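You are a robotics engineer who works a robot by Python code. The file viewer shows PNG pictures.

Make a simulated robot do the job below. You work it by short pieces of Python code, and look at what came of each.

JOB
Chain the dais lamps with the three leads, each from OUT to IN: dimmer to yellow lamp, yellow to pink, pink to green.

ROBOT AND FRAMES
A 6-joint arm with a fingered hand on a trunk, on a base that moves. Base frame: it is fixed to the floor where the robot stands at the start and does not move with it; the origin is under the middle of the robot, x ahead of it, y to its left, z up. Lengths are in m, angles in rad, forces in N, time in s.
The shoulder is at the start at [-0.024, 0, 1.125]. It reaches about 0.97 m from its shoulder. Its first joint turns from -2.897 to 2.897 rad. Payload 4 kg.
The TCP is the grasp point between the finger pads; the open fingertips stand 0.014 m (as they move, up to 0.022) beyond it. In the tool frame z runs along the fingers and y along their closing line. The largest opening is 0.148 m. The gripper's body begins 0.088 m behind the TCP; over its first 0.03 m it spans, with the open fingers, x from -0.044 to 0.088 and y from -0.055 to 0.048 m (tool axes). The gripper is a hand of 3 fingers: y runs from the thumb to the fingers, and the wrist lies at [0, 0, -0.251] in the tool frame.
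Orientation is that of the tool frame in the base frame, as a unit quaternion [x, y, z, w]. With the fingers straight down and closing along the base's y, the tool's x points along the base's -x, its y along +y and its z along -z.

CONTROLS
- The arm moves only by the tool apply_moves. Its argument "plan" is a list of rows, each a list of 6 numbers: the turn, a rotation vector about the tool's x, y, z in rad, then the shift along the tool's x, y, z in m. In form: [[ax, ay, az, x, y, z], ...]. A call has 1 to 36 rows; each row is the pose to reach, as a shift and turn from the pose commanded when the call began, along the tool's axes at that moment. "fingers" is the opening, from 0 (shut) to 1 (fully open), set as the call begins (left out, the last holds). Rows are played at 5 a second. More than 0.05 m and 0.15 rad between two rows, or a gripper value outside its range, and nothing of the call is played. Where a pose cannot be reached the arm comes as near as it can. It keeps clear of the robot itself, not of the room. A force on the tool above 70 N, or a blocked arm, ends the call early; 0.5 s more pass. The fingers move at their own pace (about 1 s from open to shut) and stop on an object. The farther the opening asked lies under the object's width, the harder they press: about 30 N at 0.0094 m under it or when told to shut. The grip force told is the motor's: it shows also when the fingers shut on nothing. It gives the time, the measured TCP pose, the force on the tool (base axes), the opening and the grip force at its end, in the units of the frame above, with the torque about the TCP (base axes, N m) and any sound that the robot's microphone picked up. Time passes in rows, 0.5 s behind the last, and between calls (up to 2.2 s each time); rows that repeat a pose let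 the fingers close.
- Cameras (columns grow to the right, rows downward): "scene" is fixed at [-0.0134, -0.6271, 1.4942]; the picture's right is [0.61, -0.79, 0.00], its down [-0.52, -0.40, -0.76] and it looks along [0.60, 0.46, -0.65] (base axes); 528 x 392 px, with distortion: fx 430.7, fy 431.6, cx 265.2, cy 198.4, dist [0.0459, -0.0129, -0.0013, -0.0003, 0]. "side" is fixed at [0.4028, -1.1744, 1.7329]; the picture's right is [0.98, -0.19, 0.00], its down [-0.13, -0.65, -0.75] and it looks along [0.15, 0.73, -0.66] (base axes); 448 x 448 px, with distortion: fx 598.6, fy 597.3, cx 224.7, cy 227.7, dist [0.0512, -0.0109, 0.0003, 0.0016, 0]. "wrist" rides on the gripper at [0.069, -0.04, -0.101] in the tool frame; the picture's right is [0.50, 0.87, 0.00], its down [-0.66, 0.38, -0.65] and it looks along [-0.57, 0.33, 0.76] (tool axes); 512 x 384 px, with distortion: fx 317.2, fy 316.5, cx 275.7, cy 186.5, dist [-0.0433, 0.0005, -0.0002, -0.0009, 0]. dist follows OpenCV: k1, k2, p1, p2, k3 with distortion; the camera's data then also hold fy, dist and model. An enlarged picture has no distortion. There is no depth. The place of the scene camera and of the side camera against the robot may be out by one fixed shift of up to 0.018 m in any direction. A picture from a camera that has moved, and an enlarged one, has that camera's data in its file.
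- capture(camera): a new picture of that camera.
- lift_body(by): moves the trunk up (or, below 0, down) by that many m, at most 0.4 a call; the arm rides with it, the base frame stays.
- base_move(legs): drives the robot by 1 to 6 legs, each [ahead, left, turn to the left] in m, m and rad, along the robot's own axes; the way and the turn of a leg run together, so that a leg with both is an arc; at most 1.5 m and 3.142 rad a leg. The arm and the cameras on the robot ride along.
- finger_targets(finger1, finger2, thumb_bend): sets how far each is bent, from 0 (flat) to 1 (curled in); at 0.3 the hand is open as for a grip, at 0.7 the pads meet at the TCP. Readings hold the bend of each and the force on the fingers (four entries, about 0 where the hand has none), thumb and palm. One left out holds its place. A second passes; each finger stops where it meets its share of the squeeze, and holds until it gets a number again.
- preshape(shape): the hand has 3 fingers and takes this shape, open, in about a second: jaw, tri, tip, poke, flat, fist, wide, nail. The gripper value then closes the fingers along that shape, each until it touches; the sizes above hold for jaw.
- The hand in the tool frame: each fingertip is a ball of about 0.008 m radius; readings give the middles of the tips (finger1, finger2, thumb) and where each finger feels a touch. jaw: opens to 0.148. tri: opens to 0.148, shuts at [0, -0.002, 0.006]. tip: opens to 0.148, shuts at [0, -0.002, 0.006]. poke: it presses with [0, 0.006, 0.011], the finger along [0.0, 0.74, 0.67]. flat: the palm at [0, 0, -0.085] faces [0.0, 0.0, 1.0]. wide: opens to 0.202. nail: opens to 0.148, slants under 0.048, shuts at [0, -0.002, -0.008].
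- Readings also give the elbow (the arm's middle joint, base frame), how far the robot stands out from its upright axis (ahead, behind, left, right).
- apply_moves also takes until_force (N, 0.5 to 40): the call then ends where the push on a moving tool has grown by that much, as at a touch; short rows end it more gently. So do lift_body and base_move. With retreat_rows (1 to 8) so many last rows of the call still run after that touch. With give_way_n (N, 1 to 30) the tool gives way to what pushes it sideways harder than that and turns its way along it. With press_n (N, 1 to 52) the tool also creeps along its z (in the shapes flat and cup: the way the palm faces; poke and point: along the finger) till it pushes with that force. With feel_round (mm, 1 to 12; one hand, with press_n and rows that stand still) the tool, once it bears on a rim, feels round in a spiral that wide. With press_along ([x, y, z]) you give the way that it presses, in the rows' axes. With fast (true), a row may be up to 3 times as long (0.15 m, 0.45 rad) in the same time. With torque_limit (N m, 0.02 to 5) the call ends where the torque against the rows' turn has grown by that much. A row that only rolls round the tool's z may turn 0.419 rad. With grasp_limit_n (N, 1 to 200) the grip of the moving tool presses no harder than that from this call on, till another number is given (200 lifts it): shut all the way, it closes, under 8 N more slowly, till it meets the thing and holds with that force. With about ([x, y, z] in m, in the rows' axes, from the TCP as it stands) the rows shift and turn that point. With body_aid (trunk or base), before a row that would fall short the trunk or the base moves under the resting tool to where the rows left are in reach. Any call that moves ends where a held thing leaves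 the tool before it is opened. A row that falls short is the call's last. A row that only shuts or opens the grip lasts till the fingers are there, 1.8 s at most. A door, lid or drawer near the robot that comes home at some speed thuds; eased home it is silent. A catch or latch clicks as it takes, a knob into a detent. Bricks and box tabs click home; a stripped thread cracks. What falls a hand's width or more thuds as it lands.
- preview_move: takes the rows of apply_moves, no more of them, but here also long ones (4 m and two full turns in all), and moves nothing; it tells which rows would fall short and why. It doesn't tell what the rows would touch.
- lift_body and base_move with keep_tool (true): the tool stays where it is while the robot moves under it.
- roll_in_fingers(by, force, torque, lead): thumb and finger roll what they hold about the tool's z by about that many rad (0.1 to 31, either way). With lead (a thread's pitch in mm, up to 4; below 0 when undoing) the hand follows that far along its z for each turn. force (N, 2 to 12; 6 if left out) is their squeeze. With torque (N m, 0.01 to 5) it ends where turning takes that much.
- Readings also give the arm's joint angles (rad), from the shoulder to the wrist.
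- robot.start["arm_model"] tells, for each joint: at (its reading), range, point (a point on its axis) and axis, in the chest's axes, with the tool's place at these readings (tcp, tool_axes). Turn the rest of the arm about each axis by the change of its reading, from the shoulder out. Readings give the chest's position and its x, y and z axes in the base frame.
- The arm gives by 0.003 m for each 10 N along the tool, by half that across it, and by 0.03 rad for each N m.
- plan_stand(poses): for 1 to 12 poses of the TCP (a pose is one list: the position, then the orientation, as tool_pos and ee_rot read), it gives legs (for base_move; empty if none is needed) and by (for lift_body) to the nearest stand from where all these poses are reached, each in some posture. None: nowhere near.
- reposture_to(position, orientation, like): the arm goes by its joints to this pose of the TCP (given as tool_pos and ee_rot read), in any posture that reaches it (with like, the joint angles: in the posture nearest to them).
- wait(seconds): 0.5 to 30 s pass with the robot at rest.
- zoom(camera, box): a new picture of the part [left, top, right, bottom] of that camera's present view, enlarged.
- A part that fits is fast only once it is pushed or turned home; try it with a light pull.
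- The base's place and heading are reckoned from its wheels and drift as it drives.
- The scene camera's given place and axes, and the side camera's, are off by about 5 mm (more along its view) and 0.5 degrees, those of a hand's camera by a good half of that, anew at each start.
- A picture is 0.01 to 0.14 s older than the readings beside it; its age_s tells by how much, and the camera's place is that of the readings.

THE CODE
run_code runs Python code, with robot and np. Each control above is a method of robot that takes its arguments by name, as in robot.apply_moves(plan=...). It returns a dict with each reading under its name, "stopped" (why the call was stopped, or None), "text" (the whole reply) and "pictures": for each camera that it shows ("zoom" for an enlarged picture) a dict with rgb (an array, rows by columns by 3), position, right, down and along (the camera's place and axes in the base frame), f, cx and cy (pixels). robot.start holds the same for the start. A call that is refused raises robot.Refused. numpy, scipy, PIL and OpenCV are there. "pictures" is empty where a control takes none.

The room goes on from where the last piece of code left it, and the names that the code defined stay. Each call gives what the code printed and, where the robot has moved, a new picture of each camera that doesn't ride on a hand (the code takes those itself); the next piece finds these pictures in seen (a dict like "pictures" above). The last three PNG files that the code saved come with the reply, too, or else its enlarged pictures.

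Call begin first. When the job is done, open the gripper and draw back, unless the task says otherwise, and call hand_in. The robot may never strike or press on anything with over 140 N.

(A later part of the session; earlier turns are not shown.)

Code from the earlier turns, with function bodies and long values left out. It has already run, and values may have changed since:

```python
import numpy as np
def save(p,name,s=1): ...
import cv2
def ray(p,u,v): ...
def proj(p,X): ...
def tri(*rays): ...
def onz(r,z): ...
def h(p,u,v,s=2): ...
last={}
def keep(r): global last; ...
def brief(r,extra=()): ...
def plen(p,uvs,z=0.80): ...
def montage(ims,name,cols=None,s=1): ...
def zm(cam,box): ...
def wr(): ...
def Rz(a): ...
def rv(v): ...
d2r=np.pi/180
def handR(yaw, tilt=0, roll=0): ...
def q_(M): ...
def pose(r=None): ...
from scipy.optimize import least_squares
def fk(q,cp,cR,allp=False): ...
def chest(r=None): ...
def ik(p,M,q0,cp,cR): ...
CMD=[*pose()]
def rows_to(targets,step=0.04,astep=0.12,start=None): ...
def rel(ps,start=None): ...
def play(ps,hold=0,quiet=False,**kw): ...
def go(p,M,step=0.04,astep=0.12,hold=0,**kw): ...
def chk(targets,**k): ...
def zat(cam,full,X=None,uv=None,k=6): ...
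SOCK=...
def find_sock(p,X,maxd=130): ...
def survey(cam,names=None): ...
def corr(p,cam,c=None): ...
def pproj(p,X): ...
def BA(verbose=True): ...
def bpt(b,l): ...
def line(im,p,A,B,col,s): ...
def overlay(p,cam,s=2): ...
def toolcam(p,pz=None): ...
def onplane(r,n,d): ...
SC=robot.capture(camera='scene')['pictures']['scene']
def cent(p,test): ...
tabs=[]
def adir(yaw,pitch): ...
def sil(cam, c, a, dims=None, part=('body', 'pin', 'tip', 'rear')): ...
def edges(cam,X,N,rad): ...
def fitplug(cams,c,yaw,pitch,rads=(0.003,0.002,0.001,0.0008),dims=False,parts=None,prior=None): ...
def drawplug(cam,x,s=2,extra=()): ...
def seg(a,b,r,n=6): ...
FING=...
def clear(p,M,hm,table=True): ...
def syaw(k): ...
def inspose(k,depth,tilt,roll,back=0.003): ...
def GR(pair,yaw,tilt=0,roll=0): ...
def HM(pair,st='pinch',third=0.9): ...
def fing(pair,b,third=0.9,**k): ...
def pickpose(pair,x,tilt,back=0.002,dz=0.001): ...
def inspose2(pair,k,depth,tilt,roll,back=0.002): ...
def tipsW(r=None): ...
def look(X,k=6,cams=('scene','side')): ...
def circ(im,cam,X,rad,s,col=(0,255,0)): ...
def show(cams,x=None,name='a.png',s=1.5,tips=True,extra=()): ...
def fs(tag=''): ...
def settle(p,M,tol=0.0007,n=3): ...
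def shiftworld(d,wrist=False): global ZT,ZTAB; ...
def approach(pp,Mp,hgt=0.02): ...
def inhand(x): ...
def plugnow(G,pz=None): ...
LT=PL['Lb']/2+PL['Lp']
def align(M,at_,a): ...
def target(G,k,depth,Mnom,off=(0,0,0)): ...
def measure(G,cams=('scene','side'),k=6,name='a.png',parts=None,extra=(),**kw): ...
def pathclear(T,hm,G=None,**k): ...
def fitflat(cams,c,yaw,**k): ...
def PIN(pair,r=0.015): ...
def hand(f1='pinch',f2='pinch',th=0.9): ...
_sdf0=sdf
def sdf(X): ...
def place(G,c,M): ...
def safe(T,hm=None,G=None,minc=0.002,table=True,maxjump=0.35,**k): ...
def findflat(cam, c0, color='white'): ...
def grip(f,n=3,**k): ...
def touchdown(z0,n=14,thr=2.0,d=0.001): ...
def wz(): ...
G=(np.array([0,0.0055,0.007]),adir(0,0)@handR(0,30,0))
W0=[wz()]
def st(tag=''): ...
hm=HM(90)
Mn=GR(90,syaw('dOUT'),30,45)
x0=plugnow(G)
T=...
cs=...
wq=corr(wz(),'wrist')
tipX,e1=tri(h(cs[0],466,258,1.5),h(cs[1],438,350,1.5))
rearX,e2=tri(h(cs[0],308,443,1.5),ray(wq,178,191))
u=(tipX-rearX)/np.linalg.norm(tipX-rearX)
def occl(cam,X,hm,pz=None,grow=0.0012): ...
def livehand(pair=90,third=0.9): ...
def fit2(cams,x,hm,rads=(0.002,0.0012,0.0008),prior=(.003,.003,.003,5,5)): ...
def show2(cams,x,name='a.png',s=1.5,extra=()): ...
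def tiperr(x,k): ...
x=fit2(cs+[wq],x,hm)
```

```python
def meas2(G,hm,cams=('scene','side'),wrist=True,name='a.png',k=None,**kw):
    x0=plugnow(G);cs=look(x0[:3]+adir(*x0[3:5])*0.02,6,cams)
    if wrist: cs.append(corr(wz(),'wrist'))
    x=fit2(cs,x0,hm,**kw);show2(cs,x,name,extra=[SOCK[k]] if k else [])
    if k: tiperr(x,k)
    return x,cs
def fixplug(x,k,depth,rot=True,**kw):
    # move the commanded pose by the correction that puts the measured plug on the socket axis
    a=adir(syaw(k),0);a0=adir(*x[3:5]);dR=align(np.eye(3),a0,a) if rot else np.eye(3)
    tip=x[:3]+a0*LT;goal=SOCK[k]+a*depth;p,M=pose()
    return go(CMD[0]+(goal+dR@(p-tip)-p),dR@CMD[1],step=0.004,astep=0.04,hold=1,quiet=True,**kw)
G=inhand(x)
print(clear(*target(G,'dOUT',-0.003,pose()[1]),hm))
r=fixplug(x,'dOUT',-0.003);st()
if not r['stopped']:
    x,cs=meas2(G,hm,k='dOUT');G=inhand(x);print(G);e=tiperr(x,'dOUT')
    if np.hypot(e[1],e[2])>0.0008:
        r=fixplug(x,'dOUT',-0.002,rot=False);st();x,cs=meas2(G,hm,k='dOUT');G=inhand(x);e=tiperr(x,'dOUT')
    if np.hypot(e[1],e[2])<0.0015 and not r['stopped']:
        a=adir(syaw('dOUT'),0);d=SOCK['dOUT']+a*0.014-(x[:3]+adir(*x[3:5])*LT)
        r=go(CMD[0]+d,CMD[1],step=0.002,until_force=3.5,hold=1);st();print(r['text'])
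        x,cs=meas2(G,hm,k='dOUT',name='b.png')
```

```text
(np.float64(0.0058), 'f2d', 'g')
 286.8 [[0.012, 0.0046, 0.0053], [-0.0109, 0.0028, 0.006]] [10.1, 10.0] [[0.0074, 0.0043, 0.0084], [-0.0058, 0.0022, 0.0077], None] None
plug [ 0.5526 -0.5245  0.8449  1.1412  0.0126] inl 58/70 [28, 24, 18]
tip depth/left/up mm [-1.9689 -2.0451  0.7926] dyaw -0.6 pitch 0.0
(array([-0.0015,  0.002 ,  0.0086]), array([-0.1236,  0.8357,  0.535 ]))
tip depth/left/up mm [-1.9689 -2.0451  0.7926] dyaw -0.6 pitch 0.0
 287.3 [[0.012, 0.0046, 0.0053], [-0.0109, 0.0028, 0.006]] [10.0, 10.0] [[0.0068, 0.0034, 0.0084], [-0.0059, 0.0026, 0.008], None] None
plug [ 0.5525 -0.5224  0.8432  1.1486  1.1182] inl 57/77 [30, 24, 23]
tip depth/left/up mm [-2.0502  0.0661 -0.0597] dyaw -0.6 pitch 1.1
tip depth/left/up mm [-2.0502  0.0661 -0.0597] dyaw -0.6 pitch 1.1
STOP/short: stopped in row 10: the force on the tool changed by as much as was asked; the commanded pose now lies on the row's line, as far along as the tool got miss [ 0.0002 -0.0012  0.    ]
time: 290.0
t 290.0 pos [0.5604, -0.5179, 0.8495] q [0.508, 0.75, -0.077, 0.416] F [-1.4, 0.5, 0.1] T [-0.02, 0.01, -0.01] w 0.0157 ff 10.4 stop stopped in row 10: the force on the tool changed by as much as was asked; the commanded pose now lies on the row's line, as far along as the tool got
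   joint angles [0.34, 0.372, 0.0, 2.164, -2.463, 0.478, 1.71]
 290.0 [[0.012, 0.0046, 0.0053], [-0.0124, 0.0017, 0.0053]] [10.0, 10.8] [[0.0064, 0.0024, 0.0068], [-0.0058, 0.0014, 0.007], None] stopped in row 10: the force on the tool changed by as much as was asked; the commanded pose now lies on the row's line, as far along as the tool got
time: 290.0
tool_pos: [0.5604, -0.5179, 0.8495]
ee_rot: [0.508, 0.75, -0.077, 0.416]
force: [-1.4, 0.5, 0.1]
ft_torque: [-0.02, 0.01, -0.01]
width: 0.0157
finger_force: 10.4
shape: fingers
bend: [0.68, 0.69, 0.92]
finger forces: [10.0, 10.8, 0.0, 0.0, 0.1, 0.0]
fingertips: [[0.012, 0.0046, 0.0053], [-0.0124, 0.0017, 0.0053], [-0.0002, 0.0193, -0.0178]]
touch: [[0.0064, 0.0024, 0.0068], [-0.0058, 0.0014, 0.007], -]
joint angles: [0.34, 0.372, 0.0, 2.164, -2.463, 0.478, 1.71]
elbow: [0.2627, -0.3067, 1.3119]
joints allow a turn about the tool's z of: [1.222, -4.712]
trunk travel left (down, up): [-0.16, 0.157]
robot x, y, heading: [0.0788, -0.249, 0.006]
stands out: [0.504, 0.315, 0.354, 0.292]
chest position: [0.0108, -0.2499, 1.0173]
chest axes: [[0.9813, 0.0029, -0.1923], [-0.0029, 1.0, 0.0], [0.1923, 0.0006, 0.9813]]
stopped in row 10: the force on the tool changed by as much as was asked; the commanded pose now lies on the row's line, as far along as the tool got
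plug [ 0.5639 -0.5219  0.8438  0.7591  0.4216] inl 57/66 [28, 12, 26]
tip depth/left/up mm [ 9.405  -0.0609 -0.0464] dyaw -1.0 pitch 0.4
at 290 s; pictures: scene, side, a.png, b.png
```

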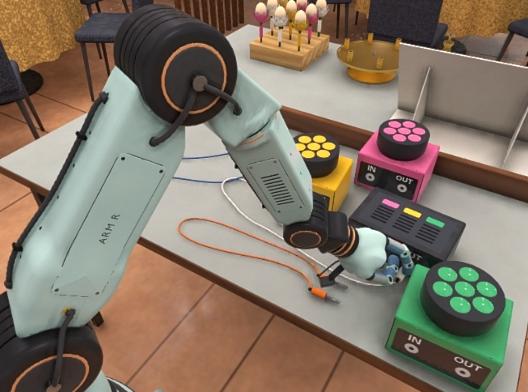

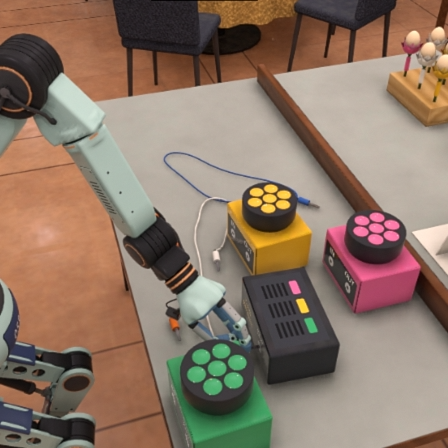

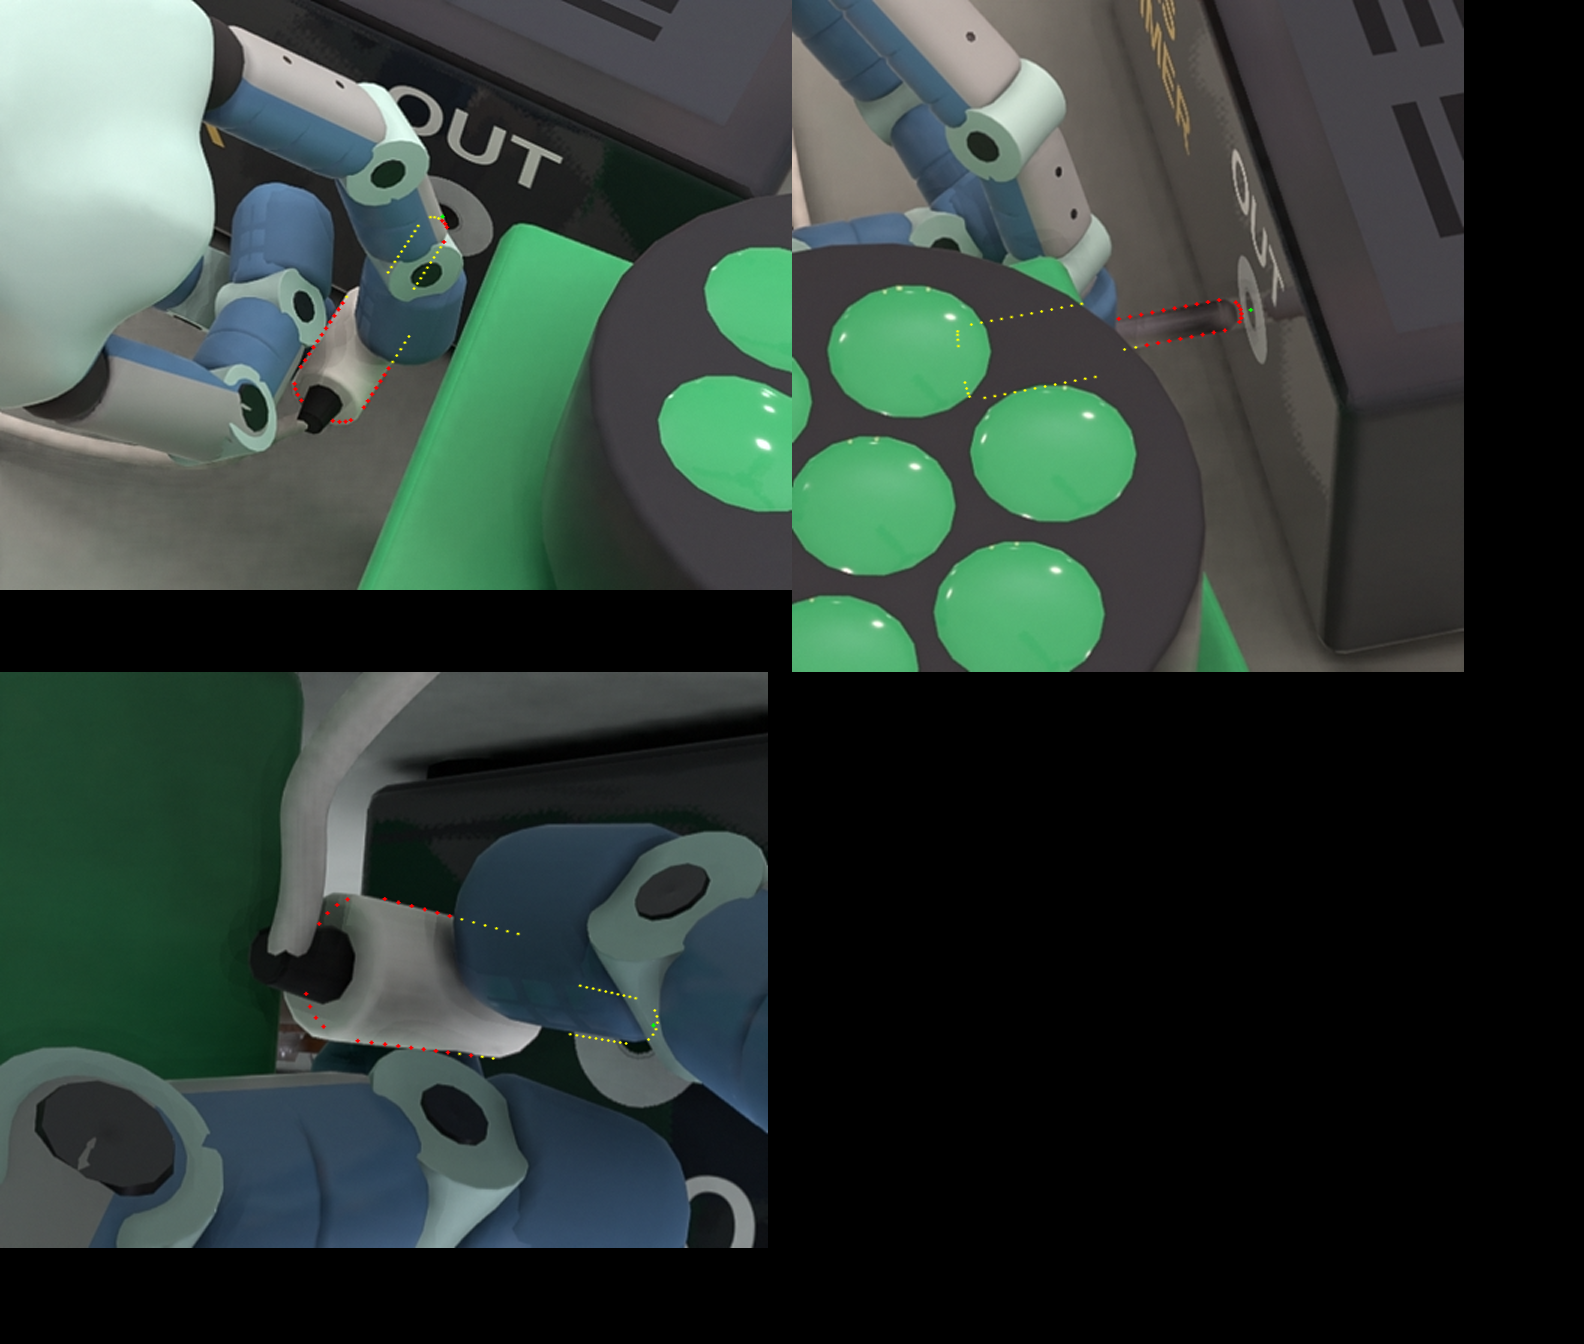

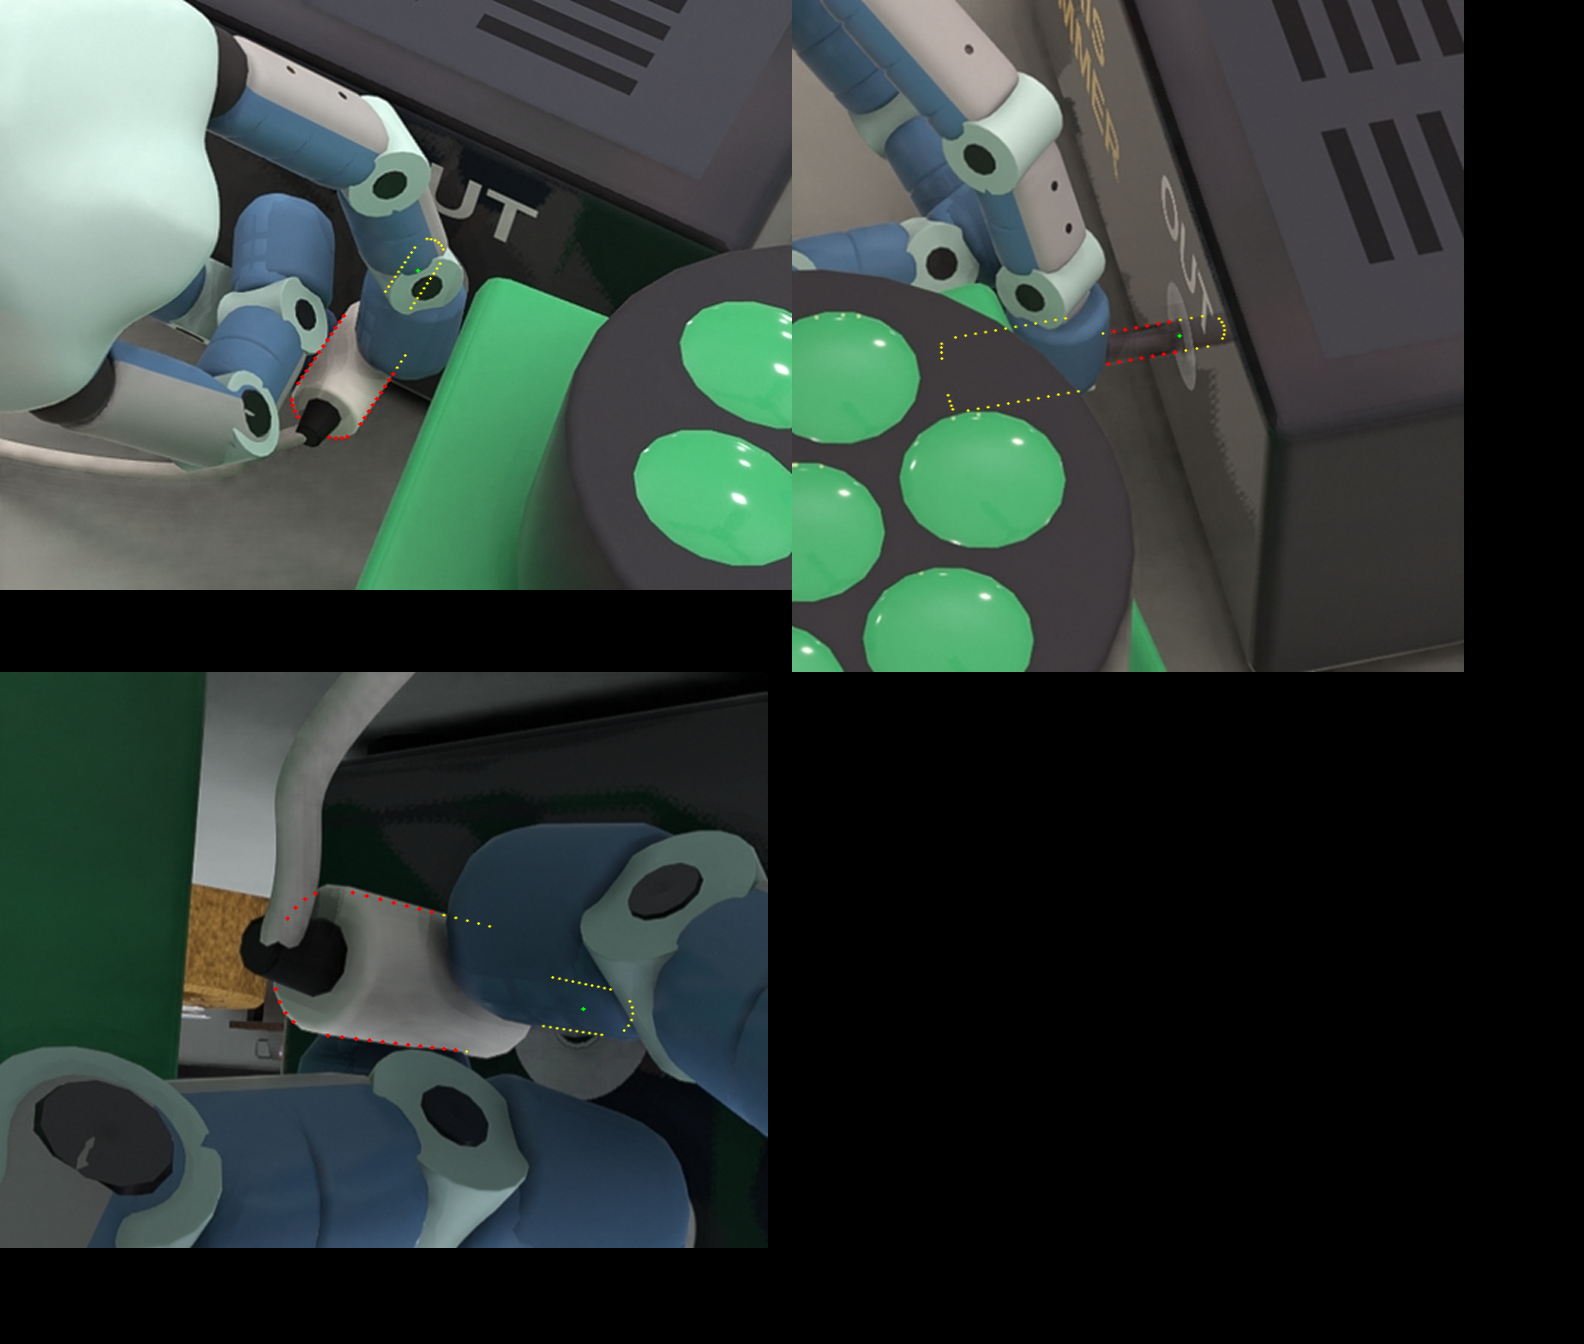

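```python
a=adir(syaw('dOUT'),0);G=inhand(x)
for i in range(5):
    r=go(CMD[0]+a*0.004,CMD[1],step=0.002,hold=2,quiet=True)
    print(r['tool_pos'],r['mean force'],[k for k in r if 'sound' in k or 'hear' in k]);st()
    x,cs=meas2(G,hm,k='dOUT');G=inhand(x)
    if r['stopped'] or abs(np.array(r['mean force'])@a)>9: break
print(r['text'])
```

```text
[0.563, -0.516, 0.8476] [-5.03, -0.16, 0.93] []
 290.9 [[0.012, 0.0026, 0.0051], [-0.0118, 0.0001, 0.0064]] [10.3, 11.4] [[0.0069, 0.0021, 0.007], [-0.0068, -0.0004, 0.0074], None] None
plug [ 0.5649 -0.5218  0.8439  0.1492  0.9553] inl 58/70 [29, 11, 30]
tip depth/left/up mm [10.3422 -0.478   0.5324] dyaw -1.6 pitch 1.0
[0.5668, -0.5169, 0.849] [-5.63, 0.75, 1.81] []
 291.8 [[0.012, 0.0026, 0.0051], [-0.0106, 0.0001, 0.0046]] [10.9, 12.0] [[0.0067, 0.001, 0.007], [-0.0064, -0.0002, 0.0066], None] None
plug [ 0.5693 -0.522   0.8432  0.9479  1.6939] inl 43/53 [28, 12, 13]
tip depth/left/up mm [14.7271 -0.189   0.345 ] dyaw -0.8 pitch 1.7
[0.57, -0.5163, 0.849] [-6.7, -0.42, 2.27] []
 292.7 [[0.0113, 0.0016, 0.004], [-0.0129, -0.0005, 0.0048]] [10.4, 12.6] [[0.0075, 0.0008, 0.0071], [-0.0065, -0.0006, 0.0071], None] None
plug [ 0.5717 -0.5219  0.8436  2.0397 -0.9591] inl 55/67 [29, 12, 26]
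tip depth/left/up mm [17.1994  0.6844 -1.3023] dyaw 0.3 pitch -1.0
[0.5736, -0.516, 0.8488] [-9.14, 0.01, 1.88] []
 293.8 [[0.0116, 0.001, 0.0051], [-0.0111, -0.0017, 0.0051]] [11.1, 12.5] [[0.0073, -0.0007, 0.0056], [-0.0073, -0.0037, 0.006], None] None
plug [ 0.5726 -0.5221  0.8438  1.243  -2.0738] inl 46/63 [29, 8, 26]
tip depth/left/up mm [18.0503 -0.1424 -1.9269] dyaw -0.5 pitch -2.1
time: 293.8
tool_pos: [0.5736, -0.516, 0.8488]
ee_rot: [0.51, 0.75, -0.077, 0.414]
force: [-9.3, -0.4, 3.0]
mean force: [-9.14, 0.01, 1.88]
ft_torque: [-0.03, 0.05, -0.01]
width: 0.0165
finger_force: 11.5
shape: fingers
bend: [0.69, 0.7, 0.95]
finger forces: [11.1, 12.5, 0.0, 0.0, 0.1, 0.0]
fingertips: [[0.0116, 0.001, 0.0051], [-0.0111, -0.0017, 0.0051], [0.0005, 0.0187, -0.0175]]
touch: [[0.0073, -0.0007, 0.0056], [-0.0073, -0.0037, 0.006], -]
joint angles: [0.326, 0.389, 0.0, 2.119, -2.398, 0.461, 1.651]
elbow: [0.2713, -0.3032, 1.3036]
joints allow a turn about the tool's z of: [1.396, -4.538]
trunk travel left (down, up): [-0.16, 0.157]
robot x, y, heading: [0.0788, -0.249, 0.006]
stands out: [0.514, 0.315, 0.354, 0.292]
chest position: [0.0078, -0.2506, 1.0169]
chest axes: [[0.9815, 0.0028, -0.1915], [-0.0029, 1.0, -0.0001], [0.1915, 0.0006, 0.9815]]
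at 294 s; pictures: scene, side, a.png
```

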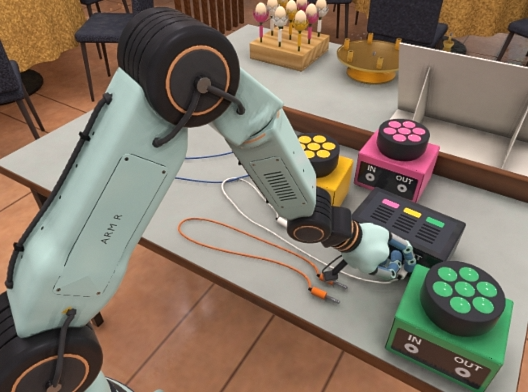

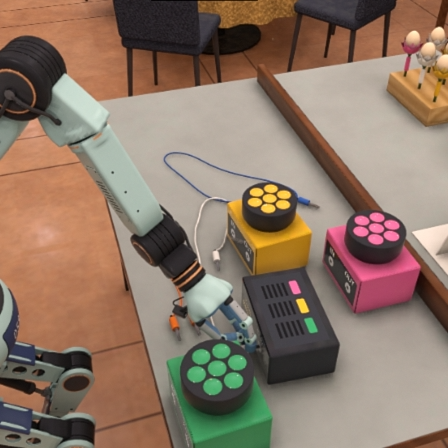

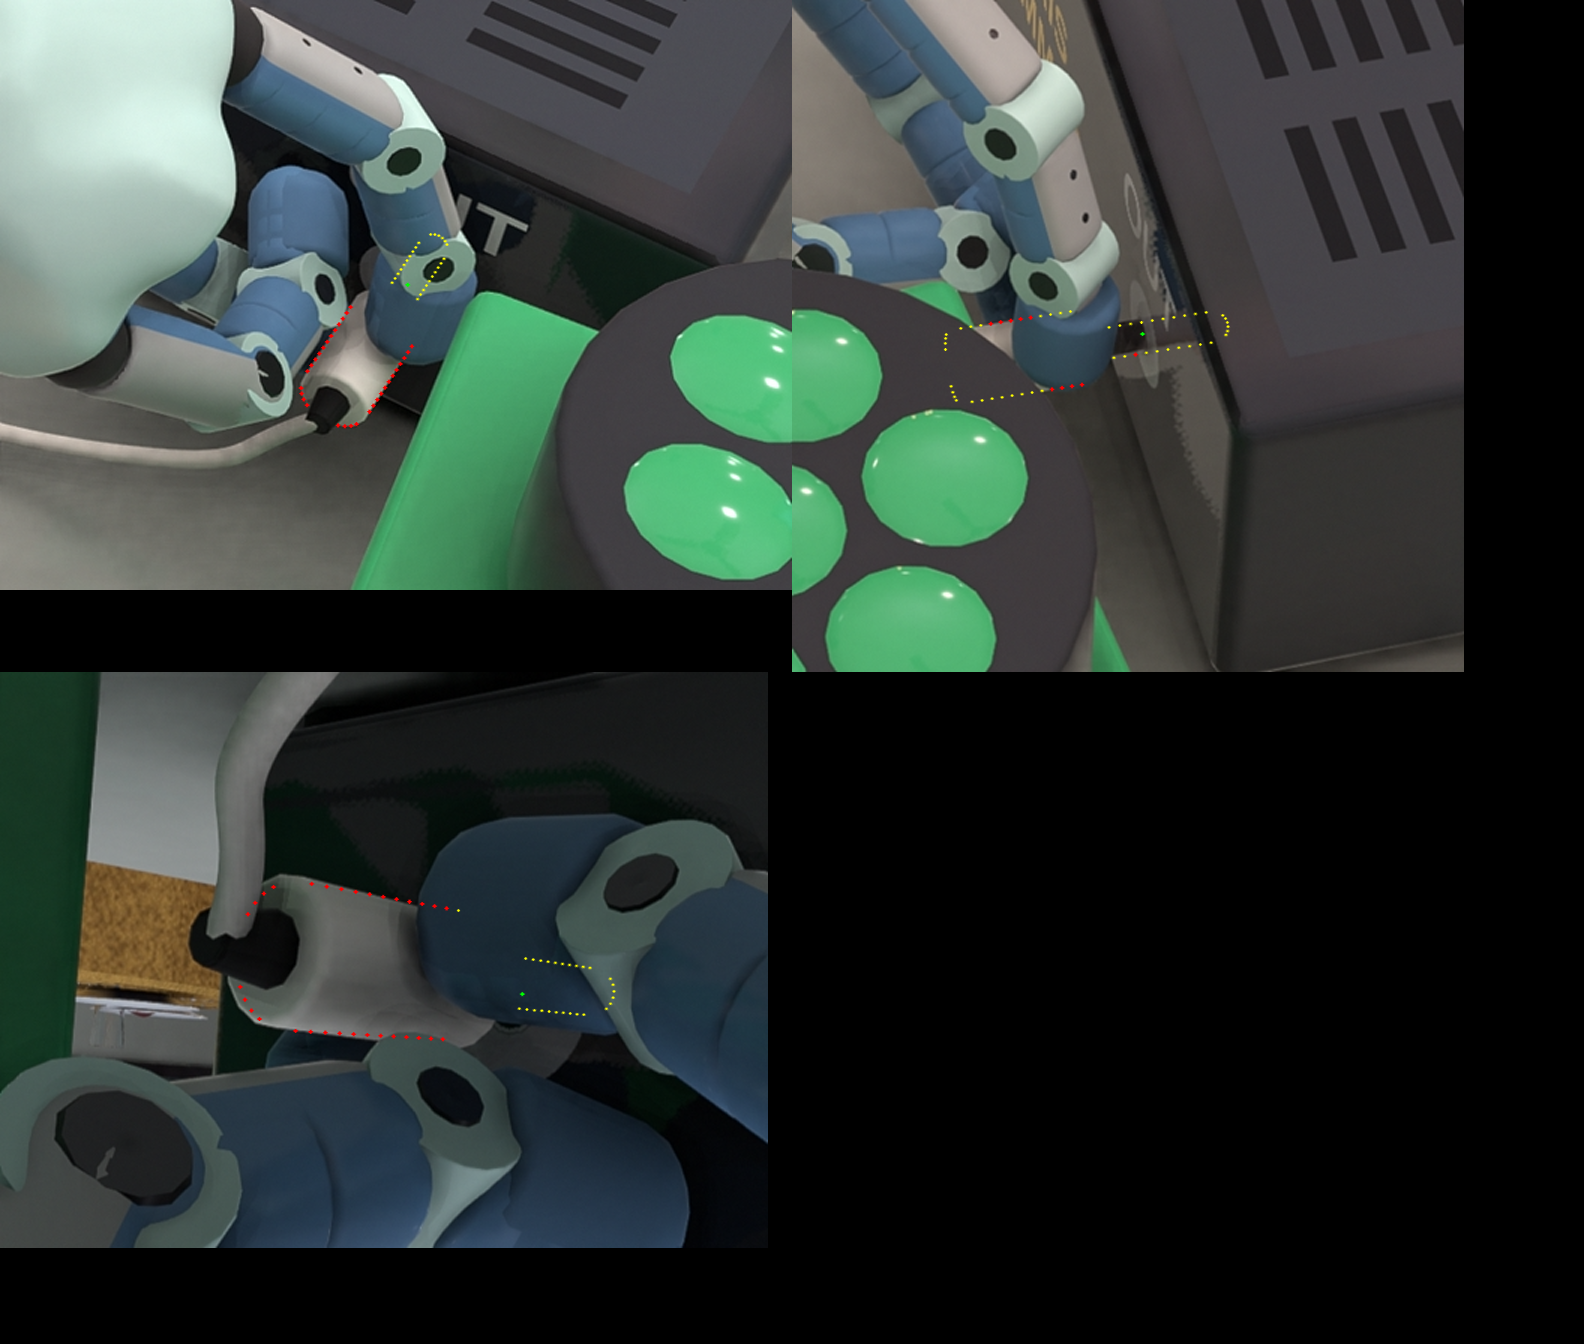

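```python
def dimmer_pos():
    c=zat('scene',corr(SC,'scene'),[0.70,-0.48,0.888],k=4.5);out=[]
    for t in (lambda x:(x[...,0]>150)&(x[...,1]>70)&(x[...,2]>150),lambda x:(x[...,0]>55)&(x[...,0]<90)&(x[...,1]>80)&(x[...,2]>130)):
        try: out.append(onz(ray(corr(c,'scene'),*cent(c,t)),0.8929-0.0035))
        except Exception as e: out.append(None)
    print('dimmer tabs moved mm',[None if o is None else ((o-t_)[:2]*1000).round(2) for o,t_ in zip(out,tabs)])
dimmer_pos()
r=go(CMD[0]-a*0.007,CMD[1],step=0.002,hold=2,quiet=True);print(r['mean force'],r['tool_pos']);st()
fing(90,0.625,None);st();brief(last)
x,cs=meas2(inhand(x),hm,k='dOUT');dimmer_pos()
print(inhand(x))
```

```text
dimmer tabs moved mm [array([-0.07, -0.01]), array([-0.08,  0.  ])]
[-1.03, 0.64, 1.93] [0.5695, -0.5164, 0.8487]
 295.3 [[0.0111, 0.0037, 0.0062], [-0.0123, 0.0002, 0.0058]] [10.8, 12.3] [[0.0055, 0.0012, 0.0069], [-0.0064, -0.0008, 0.0064], None] None
 296.6 [[0.0211, 0.0109, 0.0058], [-0.0199, 0.0109, 0.006]] [0.0, 0.1] None None
t 296.6 pos [0.5702, -0.516, 0.8485] q [0.508, 0.75, -0.077, 0.416] F [-0.9, -0.5, 0.4] T [-0.03, -0.03, -0.01] w 0.0191 ff 0.1 stop None
plug [ 0.5728 -0.522   0.844   1.1114 -0.0857] inl 61/64 [29, 9, 26]
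tip depth/left/up mm [18.2397 -0.1286 -0.2185] dyaw -0.6 pitch -0.1
dimmer tabs moved mm [array([-0.07, -0.01]), array([-0.08,  0.  ])]
(array([-0.0014, -0.0021,  0.0075]), array([-0.1228,  0.835 ,  0.5364]))
at 297 s; pictures: scene, side, a.png
```

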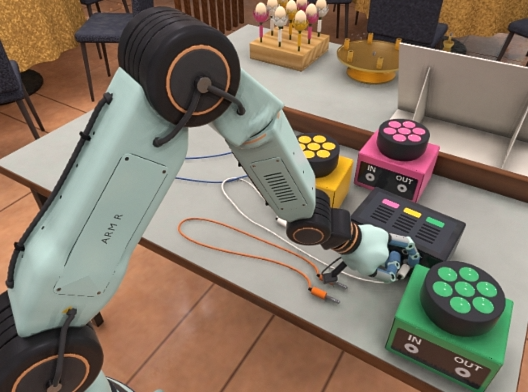

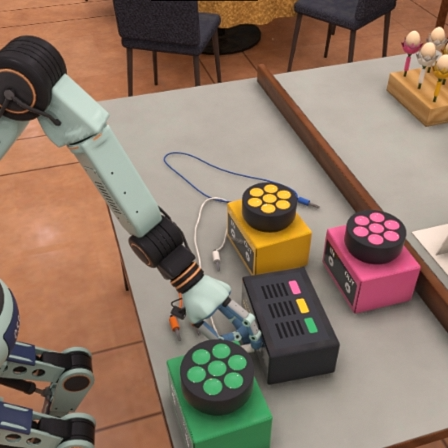

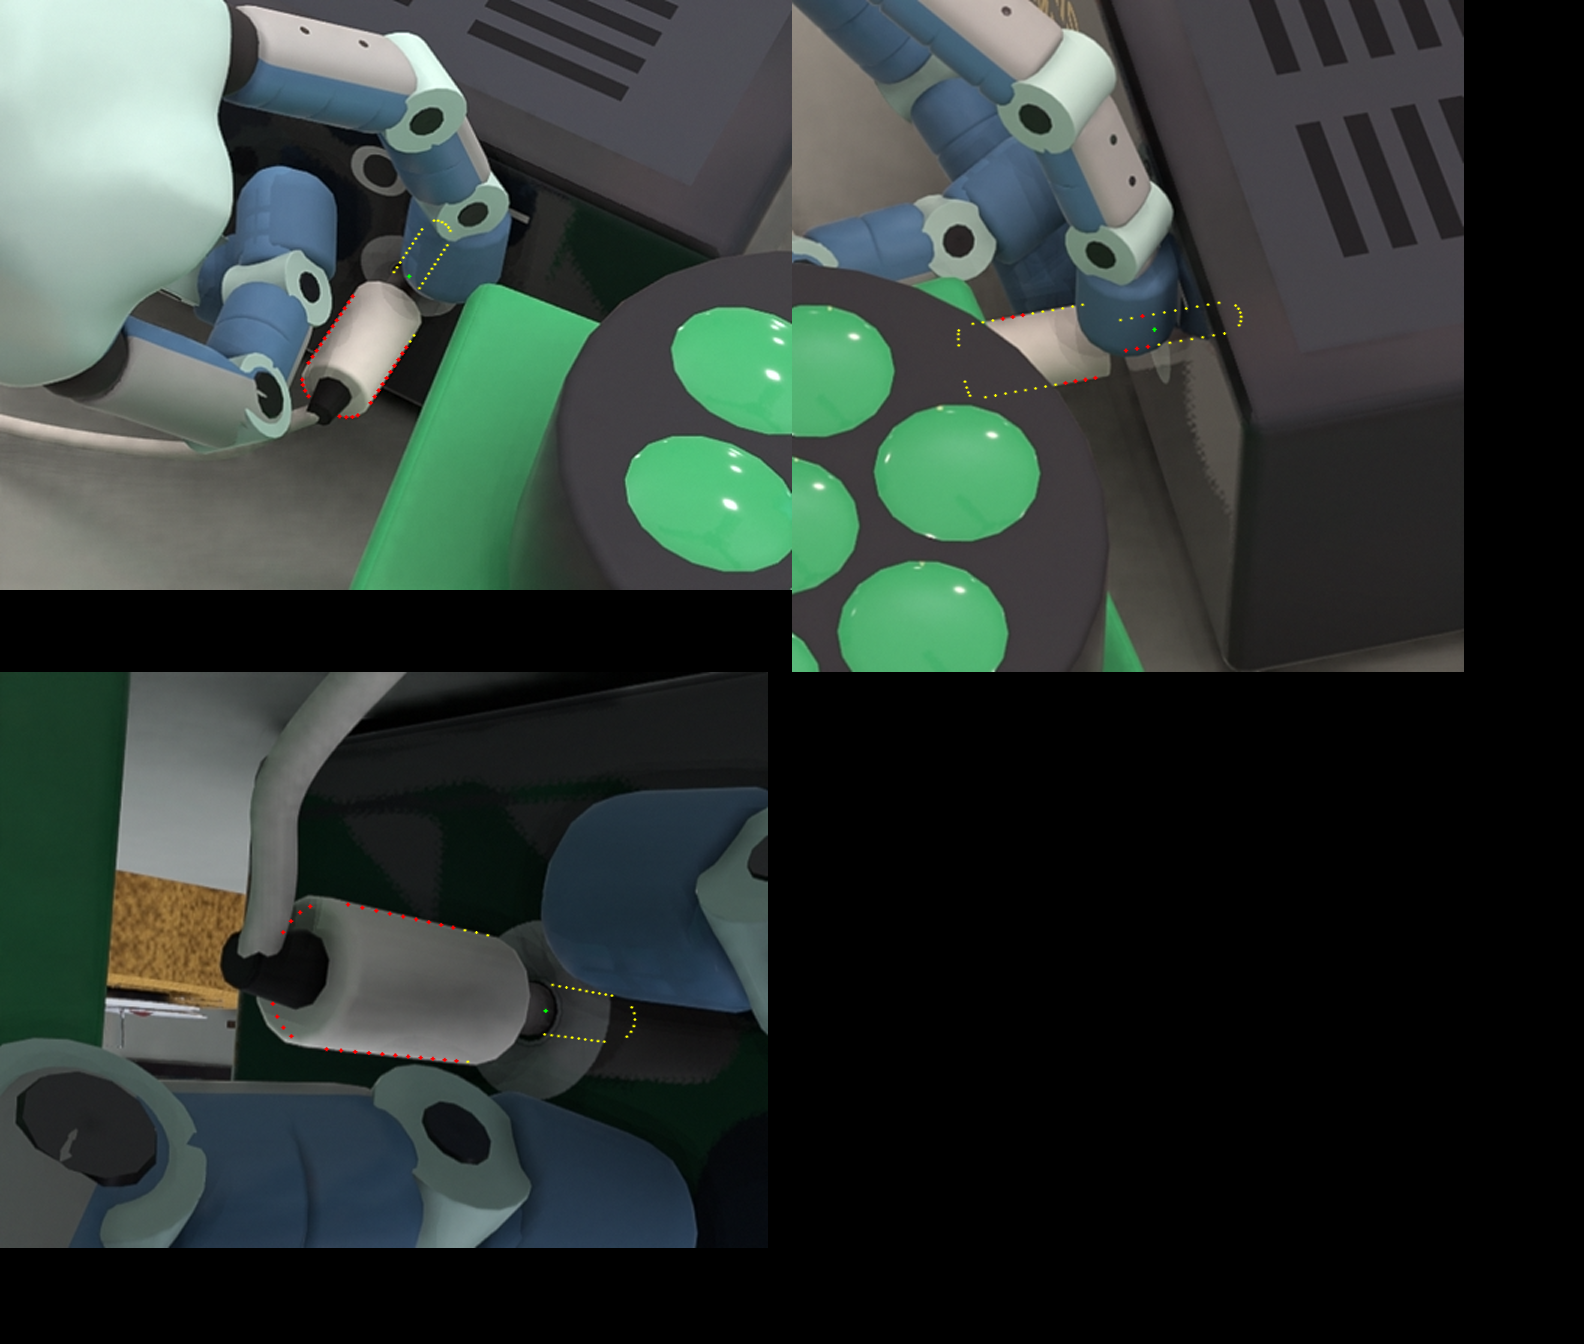

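```python
FING['push']=[(0.035,-0.095),(0.049,-0.047),(0.034,-0.019),(0.0185,0.006)]
hp=hand('push','push','push')
TH=np.array([0,-0.019,0.006])
def pushpose(k,depth,M,gap=0.0,th=None):
    a=adir(syaw(k),0);t=SOCK[k]+a*(depth-0.058-0.007-0.008-gap);return t-M@(TH if th is None else th),M
Mq=GR(90,syaw('dOUT'),30,38)
print([clear(*pushpose('dOUT',d,Mq),hp) for d in(0.008,0.018,0.029,0.036)])
CMD[:]=pose()
up=Mq@np.array([0,0.5,-0.866])
p1,_=pushpose('dOUT',0.018,Mq,0.008)
T=[(CMD[0]-a*0.004+up*0.015,CMD[1]),(p1+up*0.03,Mq)]
if safe(T,HM(90,'open'),step=0.006,astep=0.05,quiet=True):
    keep(robot.finger_targets(finger1=0.64,finger2=0.64,thumb_bend=0.64));keep(robot.wait(seconds=1));fs()
    TH=np.array(last['fingertips'][2]);CMD[:]=pose()
    safe([pushpose('dOUT',0.018,Mq,0.006)],hp,step=0.005,hold=2,until_force=4)
    xs=np.r_[SOCK['dOUT']+a*(0.018-LT),syaw('dOUT'),0]
    cs=look(xs[:3]-a*0.01,6)+[corr(wz(),'wrist')];show(cs,xs);print(tipsW()[2]-SOCK['dOUT'])
```

```text
[(np.float64(0.0077), 'f2d', 'g'), (np.float64(0.0118), 'thd', 'g'), (np.float64(0.0105), 'f2d', 'd'), (np.float64(0.0035), 'f2d', 'd')]
chk err 0.0000 jump 0.09 min|j6| 0.38 [ 0.31  0.25  0.    2.19 -2.21  0.38  1.63]
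path clearance (np.float64(0.0014), 'f2d', 'd', array([ 0.569, -0.514,  0.851]))
NOT SAFE, not moving
at 297 s; pictures: none, as the robot has not moved
```

```python
if safe(T,HM(90,'open'),step=0.006,astep=0.05,quiet=True,minc=0.001):
    keep(robot.finger_targets(finger1=0.64,finger2=0.64,thumb_bend=0.64));keep(robot.wait(seconds=1));fs()
    TH=np.array(last['fingertips'][2]);CMD[:]=pose()
    safe([pushpose('dOUT',0.018,Mq,0.006)],hp,step=0.005,hold=2,until_force=4)
    xs=np.r_[SOCK['dOUT']+a*(0.018-LT),syaw('dOUT'),0]
    cs=look(xs[:3]-a*0.01,6)+[corr(wz(),'wrist')];show(cs,xs);print(tipsW()[2]-SOCK['dOUT'])
```

```text
chk err 0.0000 jump 0.09 min|j6| 0.38 [ 0.31  0.25  0.    2.19 -2.21  0.38  1.63]
path clearance (np.float64(0.0014), 'f2d', 'd', array([ 0.569, -0.514,  0.851]))
 300.8 [0.64, 0.64, 0.64] [[0.0171, 0.0104, 0.0062], [-0.0162, 0.0109, 0.006], [-0.0001, -0.018, 0.0063]] [0.0, 0.1, 0.1, 0.0, 0.0, 0.0] 0.018 0.0 None
chk err 0.0000 jump 0.19 min|j6| 0.40 [ 0.35  0.33  0.    2.17 -2.37  0.4   1.78]
path clearance (np.float64(0.0088), 'f2d', 'g', array([ 0.549, -0.514,  0.855]))
t 302.7 pos [0.5494, -0.5147, 0.8552] q [0.577, 0.712, -0.042, 0.399] F [-0.2, -0.6, 0.7] T [-0.01, -0.02, -0.03] w 0.018 ff 0.0 stop None
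   joint angles [0.353, 0.33, 0.0, 2.169, -2.389, 0.401, 1.794]
[-0.0607 -0.0025 -0.0004]
at 303 s; pictures: scene, side, a.png
```

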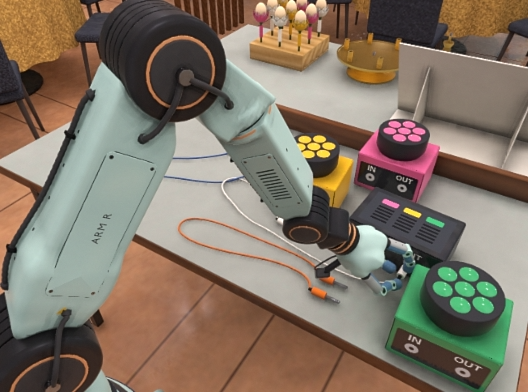

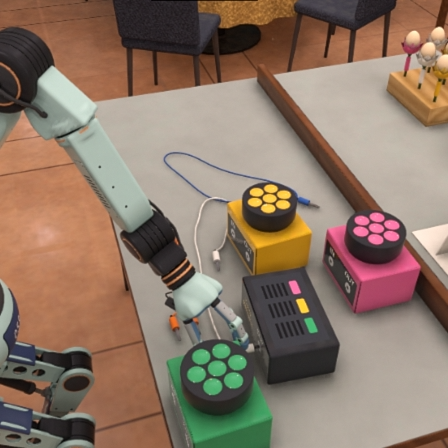

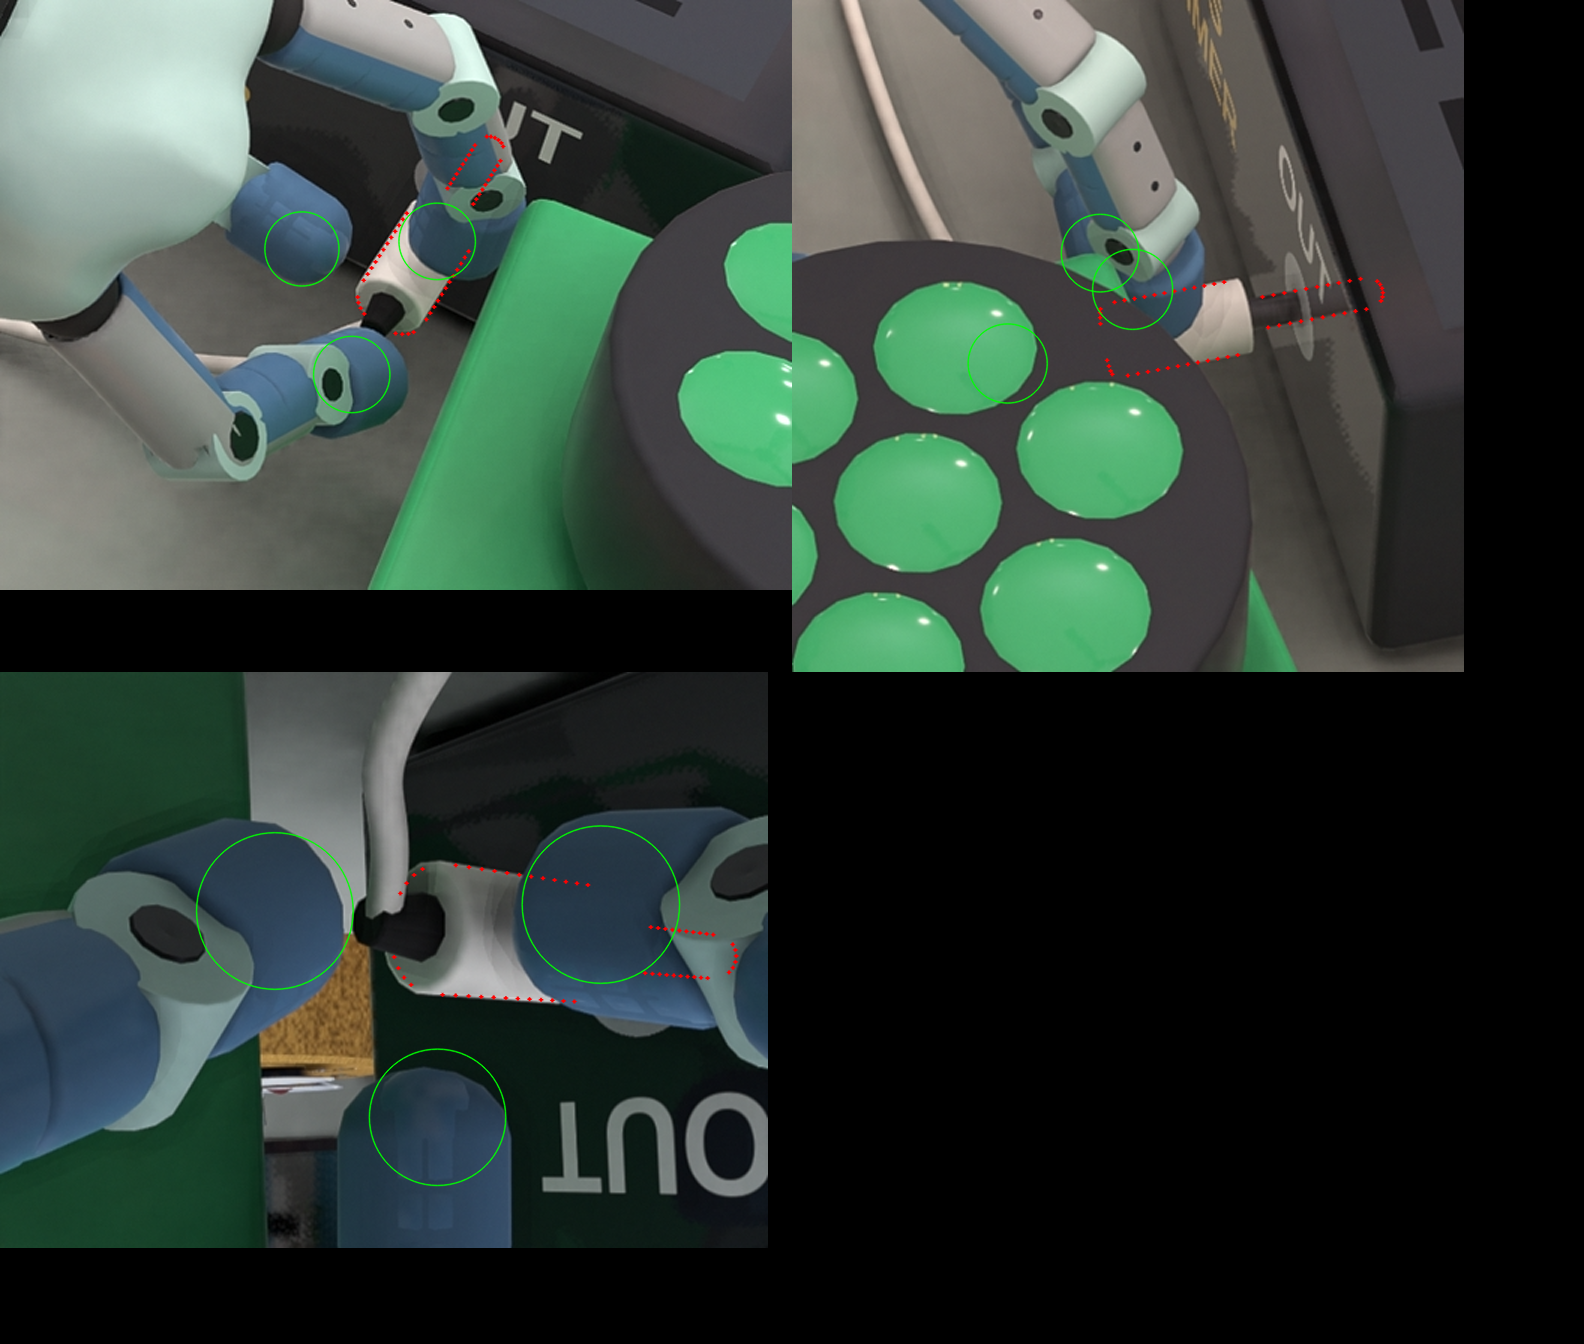

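```python
def depthmeas(k,d0,hm,cams=('scene','side'),name='a.png'):
    a=adir(syaw(k),0);xs=np.r_[SOCK[k]+a*(d0-LT),syaw(k),0]
    cs=look(xs[:3],6,cams)+[corr(wz(),'wrist')]
    x=fit2(cs,xs,hm,rads=(0.003,0.002,0.001),prior=(.005,.001,.001,2,2));show2(cs,x,name,extra=[SOCK[k]]);return tiperr(x,k)[0]
std={'time','tool_pos','ee_rot','force','mean force','ft_torque','width','finger_force','shape','bend','finger forces','fingertips','touch','joint angles','elbow','trunk travel left (down, up)','robot x, y, heading','stands out','chest position','chest axes','text','pictures','stopped',"joints allow a turn about the tool's z of"}
def odd(r): return {k:v for k,v in r.items() if k not in std}
d=0.018;p_start=pose()[0]
for i in range(11):
    r=go(CMD[0]+a*0.003,CMD[1],step=0.003,hold=2,quiet=True)
    F=-np.array(r['mean force'])@a;print('adv %.1f F %.1f'%((pose()[0]-p_start)@a*1000,F),r['mean force'],r['finger forces'],r['fingertips'][2],r.get('touch'),odd(r),r['stopped'])
    if F>3: d=depthmeas('dOUT',d+0.001,hp);dimmer_pos()
    if F>16 or r['stopped']: break
```

```text
adv 2.9 F -0.4 [0.4, -0.17, 0.35] [0.0, 0.1, 0.0, 0.0, 0.1, 0.0] [-0.0001, -0.018, 0.0063] None {} None
adv 6.0 F 0.0 [0.0, -0.95, 0.18] [0.0, 0.0, 0.0, 0.0, 0.4, 0.0] [-0.0001, -0.018, 0.0063] [None, None, [0.0008, -0.0133, 0.0098]] {} None
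adv 7.9 F 5.1 [-5.1, 0.31, 0.53] [0.0, 0.1, 0.0, 0.1, 4.6, 0.0] [-0.0001, -0.018, 0.0063] [None, None, [-0.0005, -0.0144, 0.0092]] {} None
plug [ 0.5717 -0.5228  0.8456  0.4852  0.1218] inl 53/55 [20, 13, 22]
tip depth/left/up mm [17.1507 -1.4224  1.5183] dyaw -1.2 pitch 0.1
dimmer tabs moved mm [array([-0.07, -0.  ]), array([-0.08,  0.  ])]
adv 8.0 F 10.2 [-10.24, -0.06, 1.75] [0.0, 0.1, 0.0, 0.0, 8.6, 0.0] [-0.0002, -0.0187, 0.0049] [None, None, [-0.0008, -0.0142, 0.0084]] {} None
plug [ 0.5729 -0.5219  0.845   0.0658 -0.6857] inl 46/56 [20, 13, 23]
tip depth/left/up mm [18.3182 -0.8214  0.3701] dyaw -1.7 pitch -0.7
dimmer tabs moved mm [array([-0.07, -0.  ]), array([-0.07, -0.  ])]
adv 12.9 F 10.5 [-10.5, 0.15, 1.47] [0.1, 0.0, 0.1, 0.1, 3.5, 0.0] [-0.0004, -0.0194, 0.0044] [None, None, [-0.0005, -0.0139, 0.0068]] {} None
plug [ 0.5749 -0.5218  0.845   0.7163 -0.8001] inl 52/55 [23, 10, 22]
tip depth/left/up mm [20.3419 -0.2994  0.2184] dyaw -1.0 pitch -0.8
dimmer tabs moved mm [array([-0.07, -0.01]), array([-0.06,  0.02])]
adv 14.7 F 13.7 [-13.77, 0.67, 4.39] [0.0, 0.0, 0.0, 0.0, 6.5, 0.0] [-0.0004, -0.0192, 0.0063] [None, None, [-0.0005, -0.0137, 0.0087]] {} None
plug [ 0.5724 -0.5229  0.8449  1.3323  0.1535] inl 43/54 [22, 11, 21]
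tip depth/left/up mm [17.8479 -0.8233  0.9007] dyaw -0.4 pitch 0.2
dimmer tabs moved mm [array([-0.06, -0.01]), array([-0.06,  0.03])]
adv 14.1 F 12.9 [-12.99, 3.03, 4.98] [0.1, 0.0, 0.1, 0.0, 16.3, 0.0] [-0.0003, -0.0184, 0.0089] [None, None, [0.0003, -0.013, 0.0124]] {} None
plug [ 0.57   -0.5228  0.8429  2.8489  1.0538] inl 45/48 [20, 9, 19]
tip depth/left/up mm [15.4705  0.4679 -0.4281] dyaw 1.1 pitch 1.1
dimmer tabs moved mm [array([-0.06, -0.02]), array([-0.06,  0.02])]
adv 20.3 F 8.5 [-8.55, 0.46, 1.65] [0.0, 0.0, 0.0, 0.0, 10.6, 0.0] [0.0, -0.0215, 0.0055] [None, None, [0.0005, -0.0179, 0.0078]] {} None
plug [ 0.5662 -0.5229  0.8427  4.2889  0.8544] inl 25/32 [11, 8, 13]
tip depth/left/up mm [11.6294  1.5406 -0.8293] dyaw 2.6 pitch 0.9
dimmer tabs moved mm [array([-0.06, -0.02]), array([-0.06,  0.02])]
adv 21.8 F 12.8 [-12.84, 0.89, 2.5] [0.0, 0.0, 0.0, 0.1, 10.6, 0.1] [0.0, -0.0215, 0.0055] [None, None, [0.0001, -0.0178, 0.0089]] {'heard': 'snap'} None
plug [ 0.5639 -0.523   0.8441  2.0091 -3.2639] inl 23/30 [10, 10, 10]
tip depth/left/up mm [ 9.2356 -0.2333 -2.5148] dyaw 0.3 pitch -3.3
dimmer tabs moved mm [array([-0.06, -0.01]), array([-0.06,  0.02])]
adv 22.5 F 16.2 [-16.28, 1.04, 3.85] [0.0, 0.0, 0.1, 0.0, 14.6, 0.0] [0.0004, -0.0238, 0.0058] [None, None, [0.0007, -0.0187, 0.0091]] {} None
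plug [ 0.5651 -0.5231  0.844   2.0678 -0.0203] inl 28/35 [14, 11, 10]
tip depth/left/up mm [10.5906 -0.2902 -0.1477] dyaw 0.3 pitch -0.0
dimmer tabs moved mm [array([-0.06, -0.02]), array([-0.05,  0.01])]
at 312 s; pictures: scene, side, a.png
```

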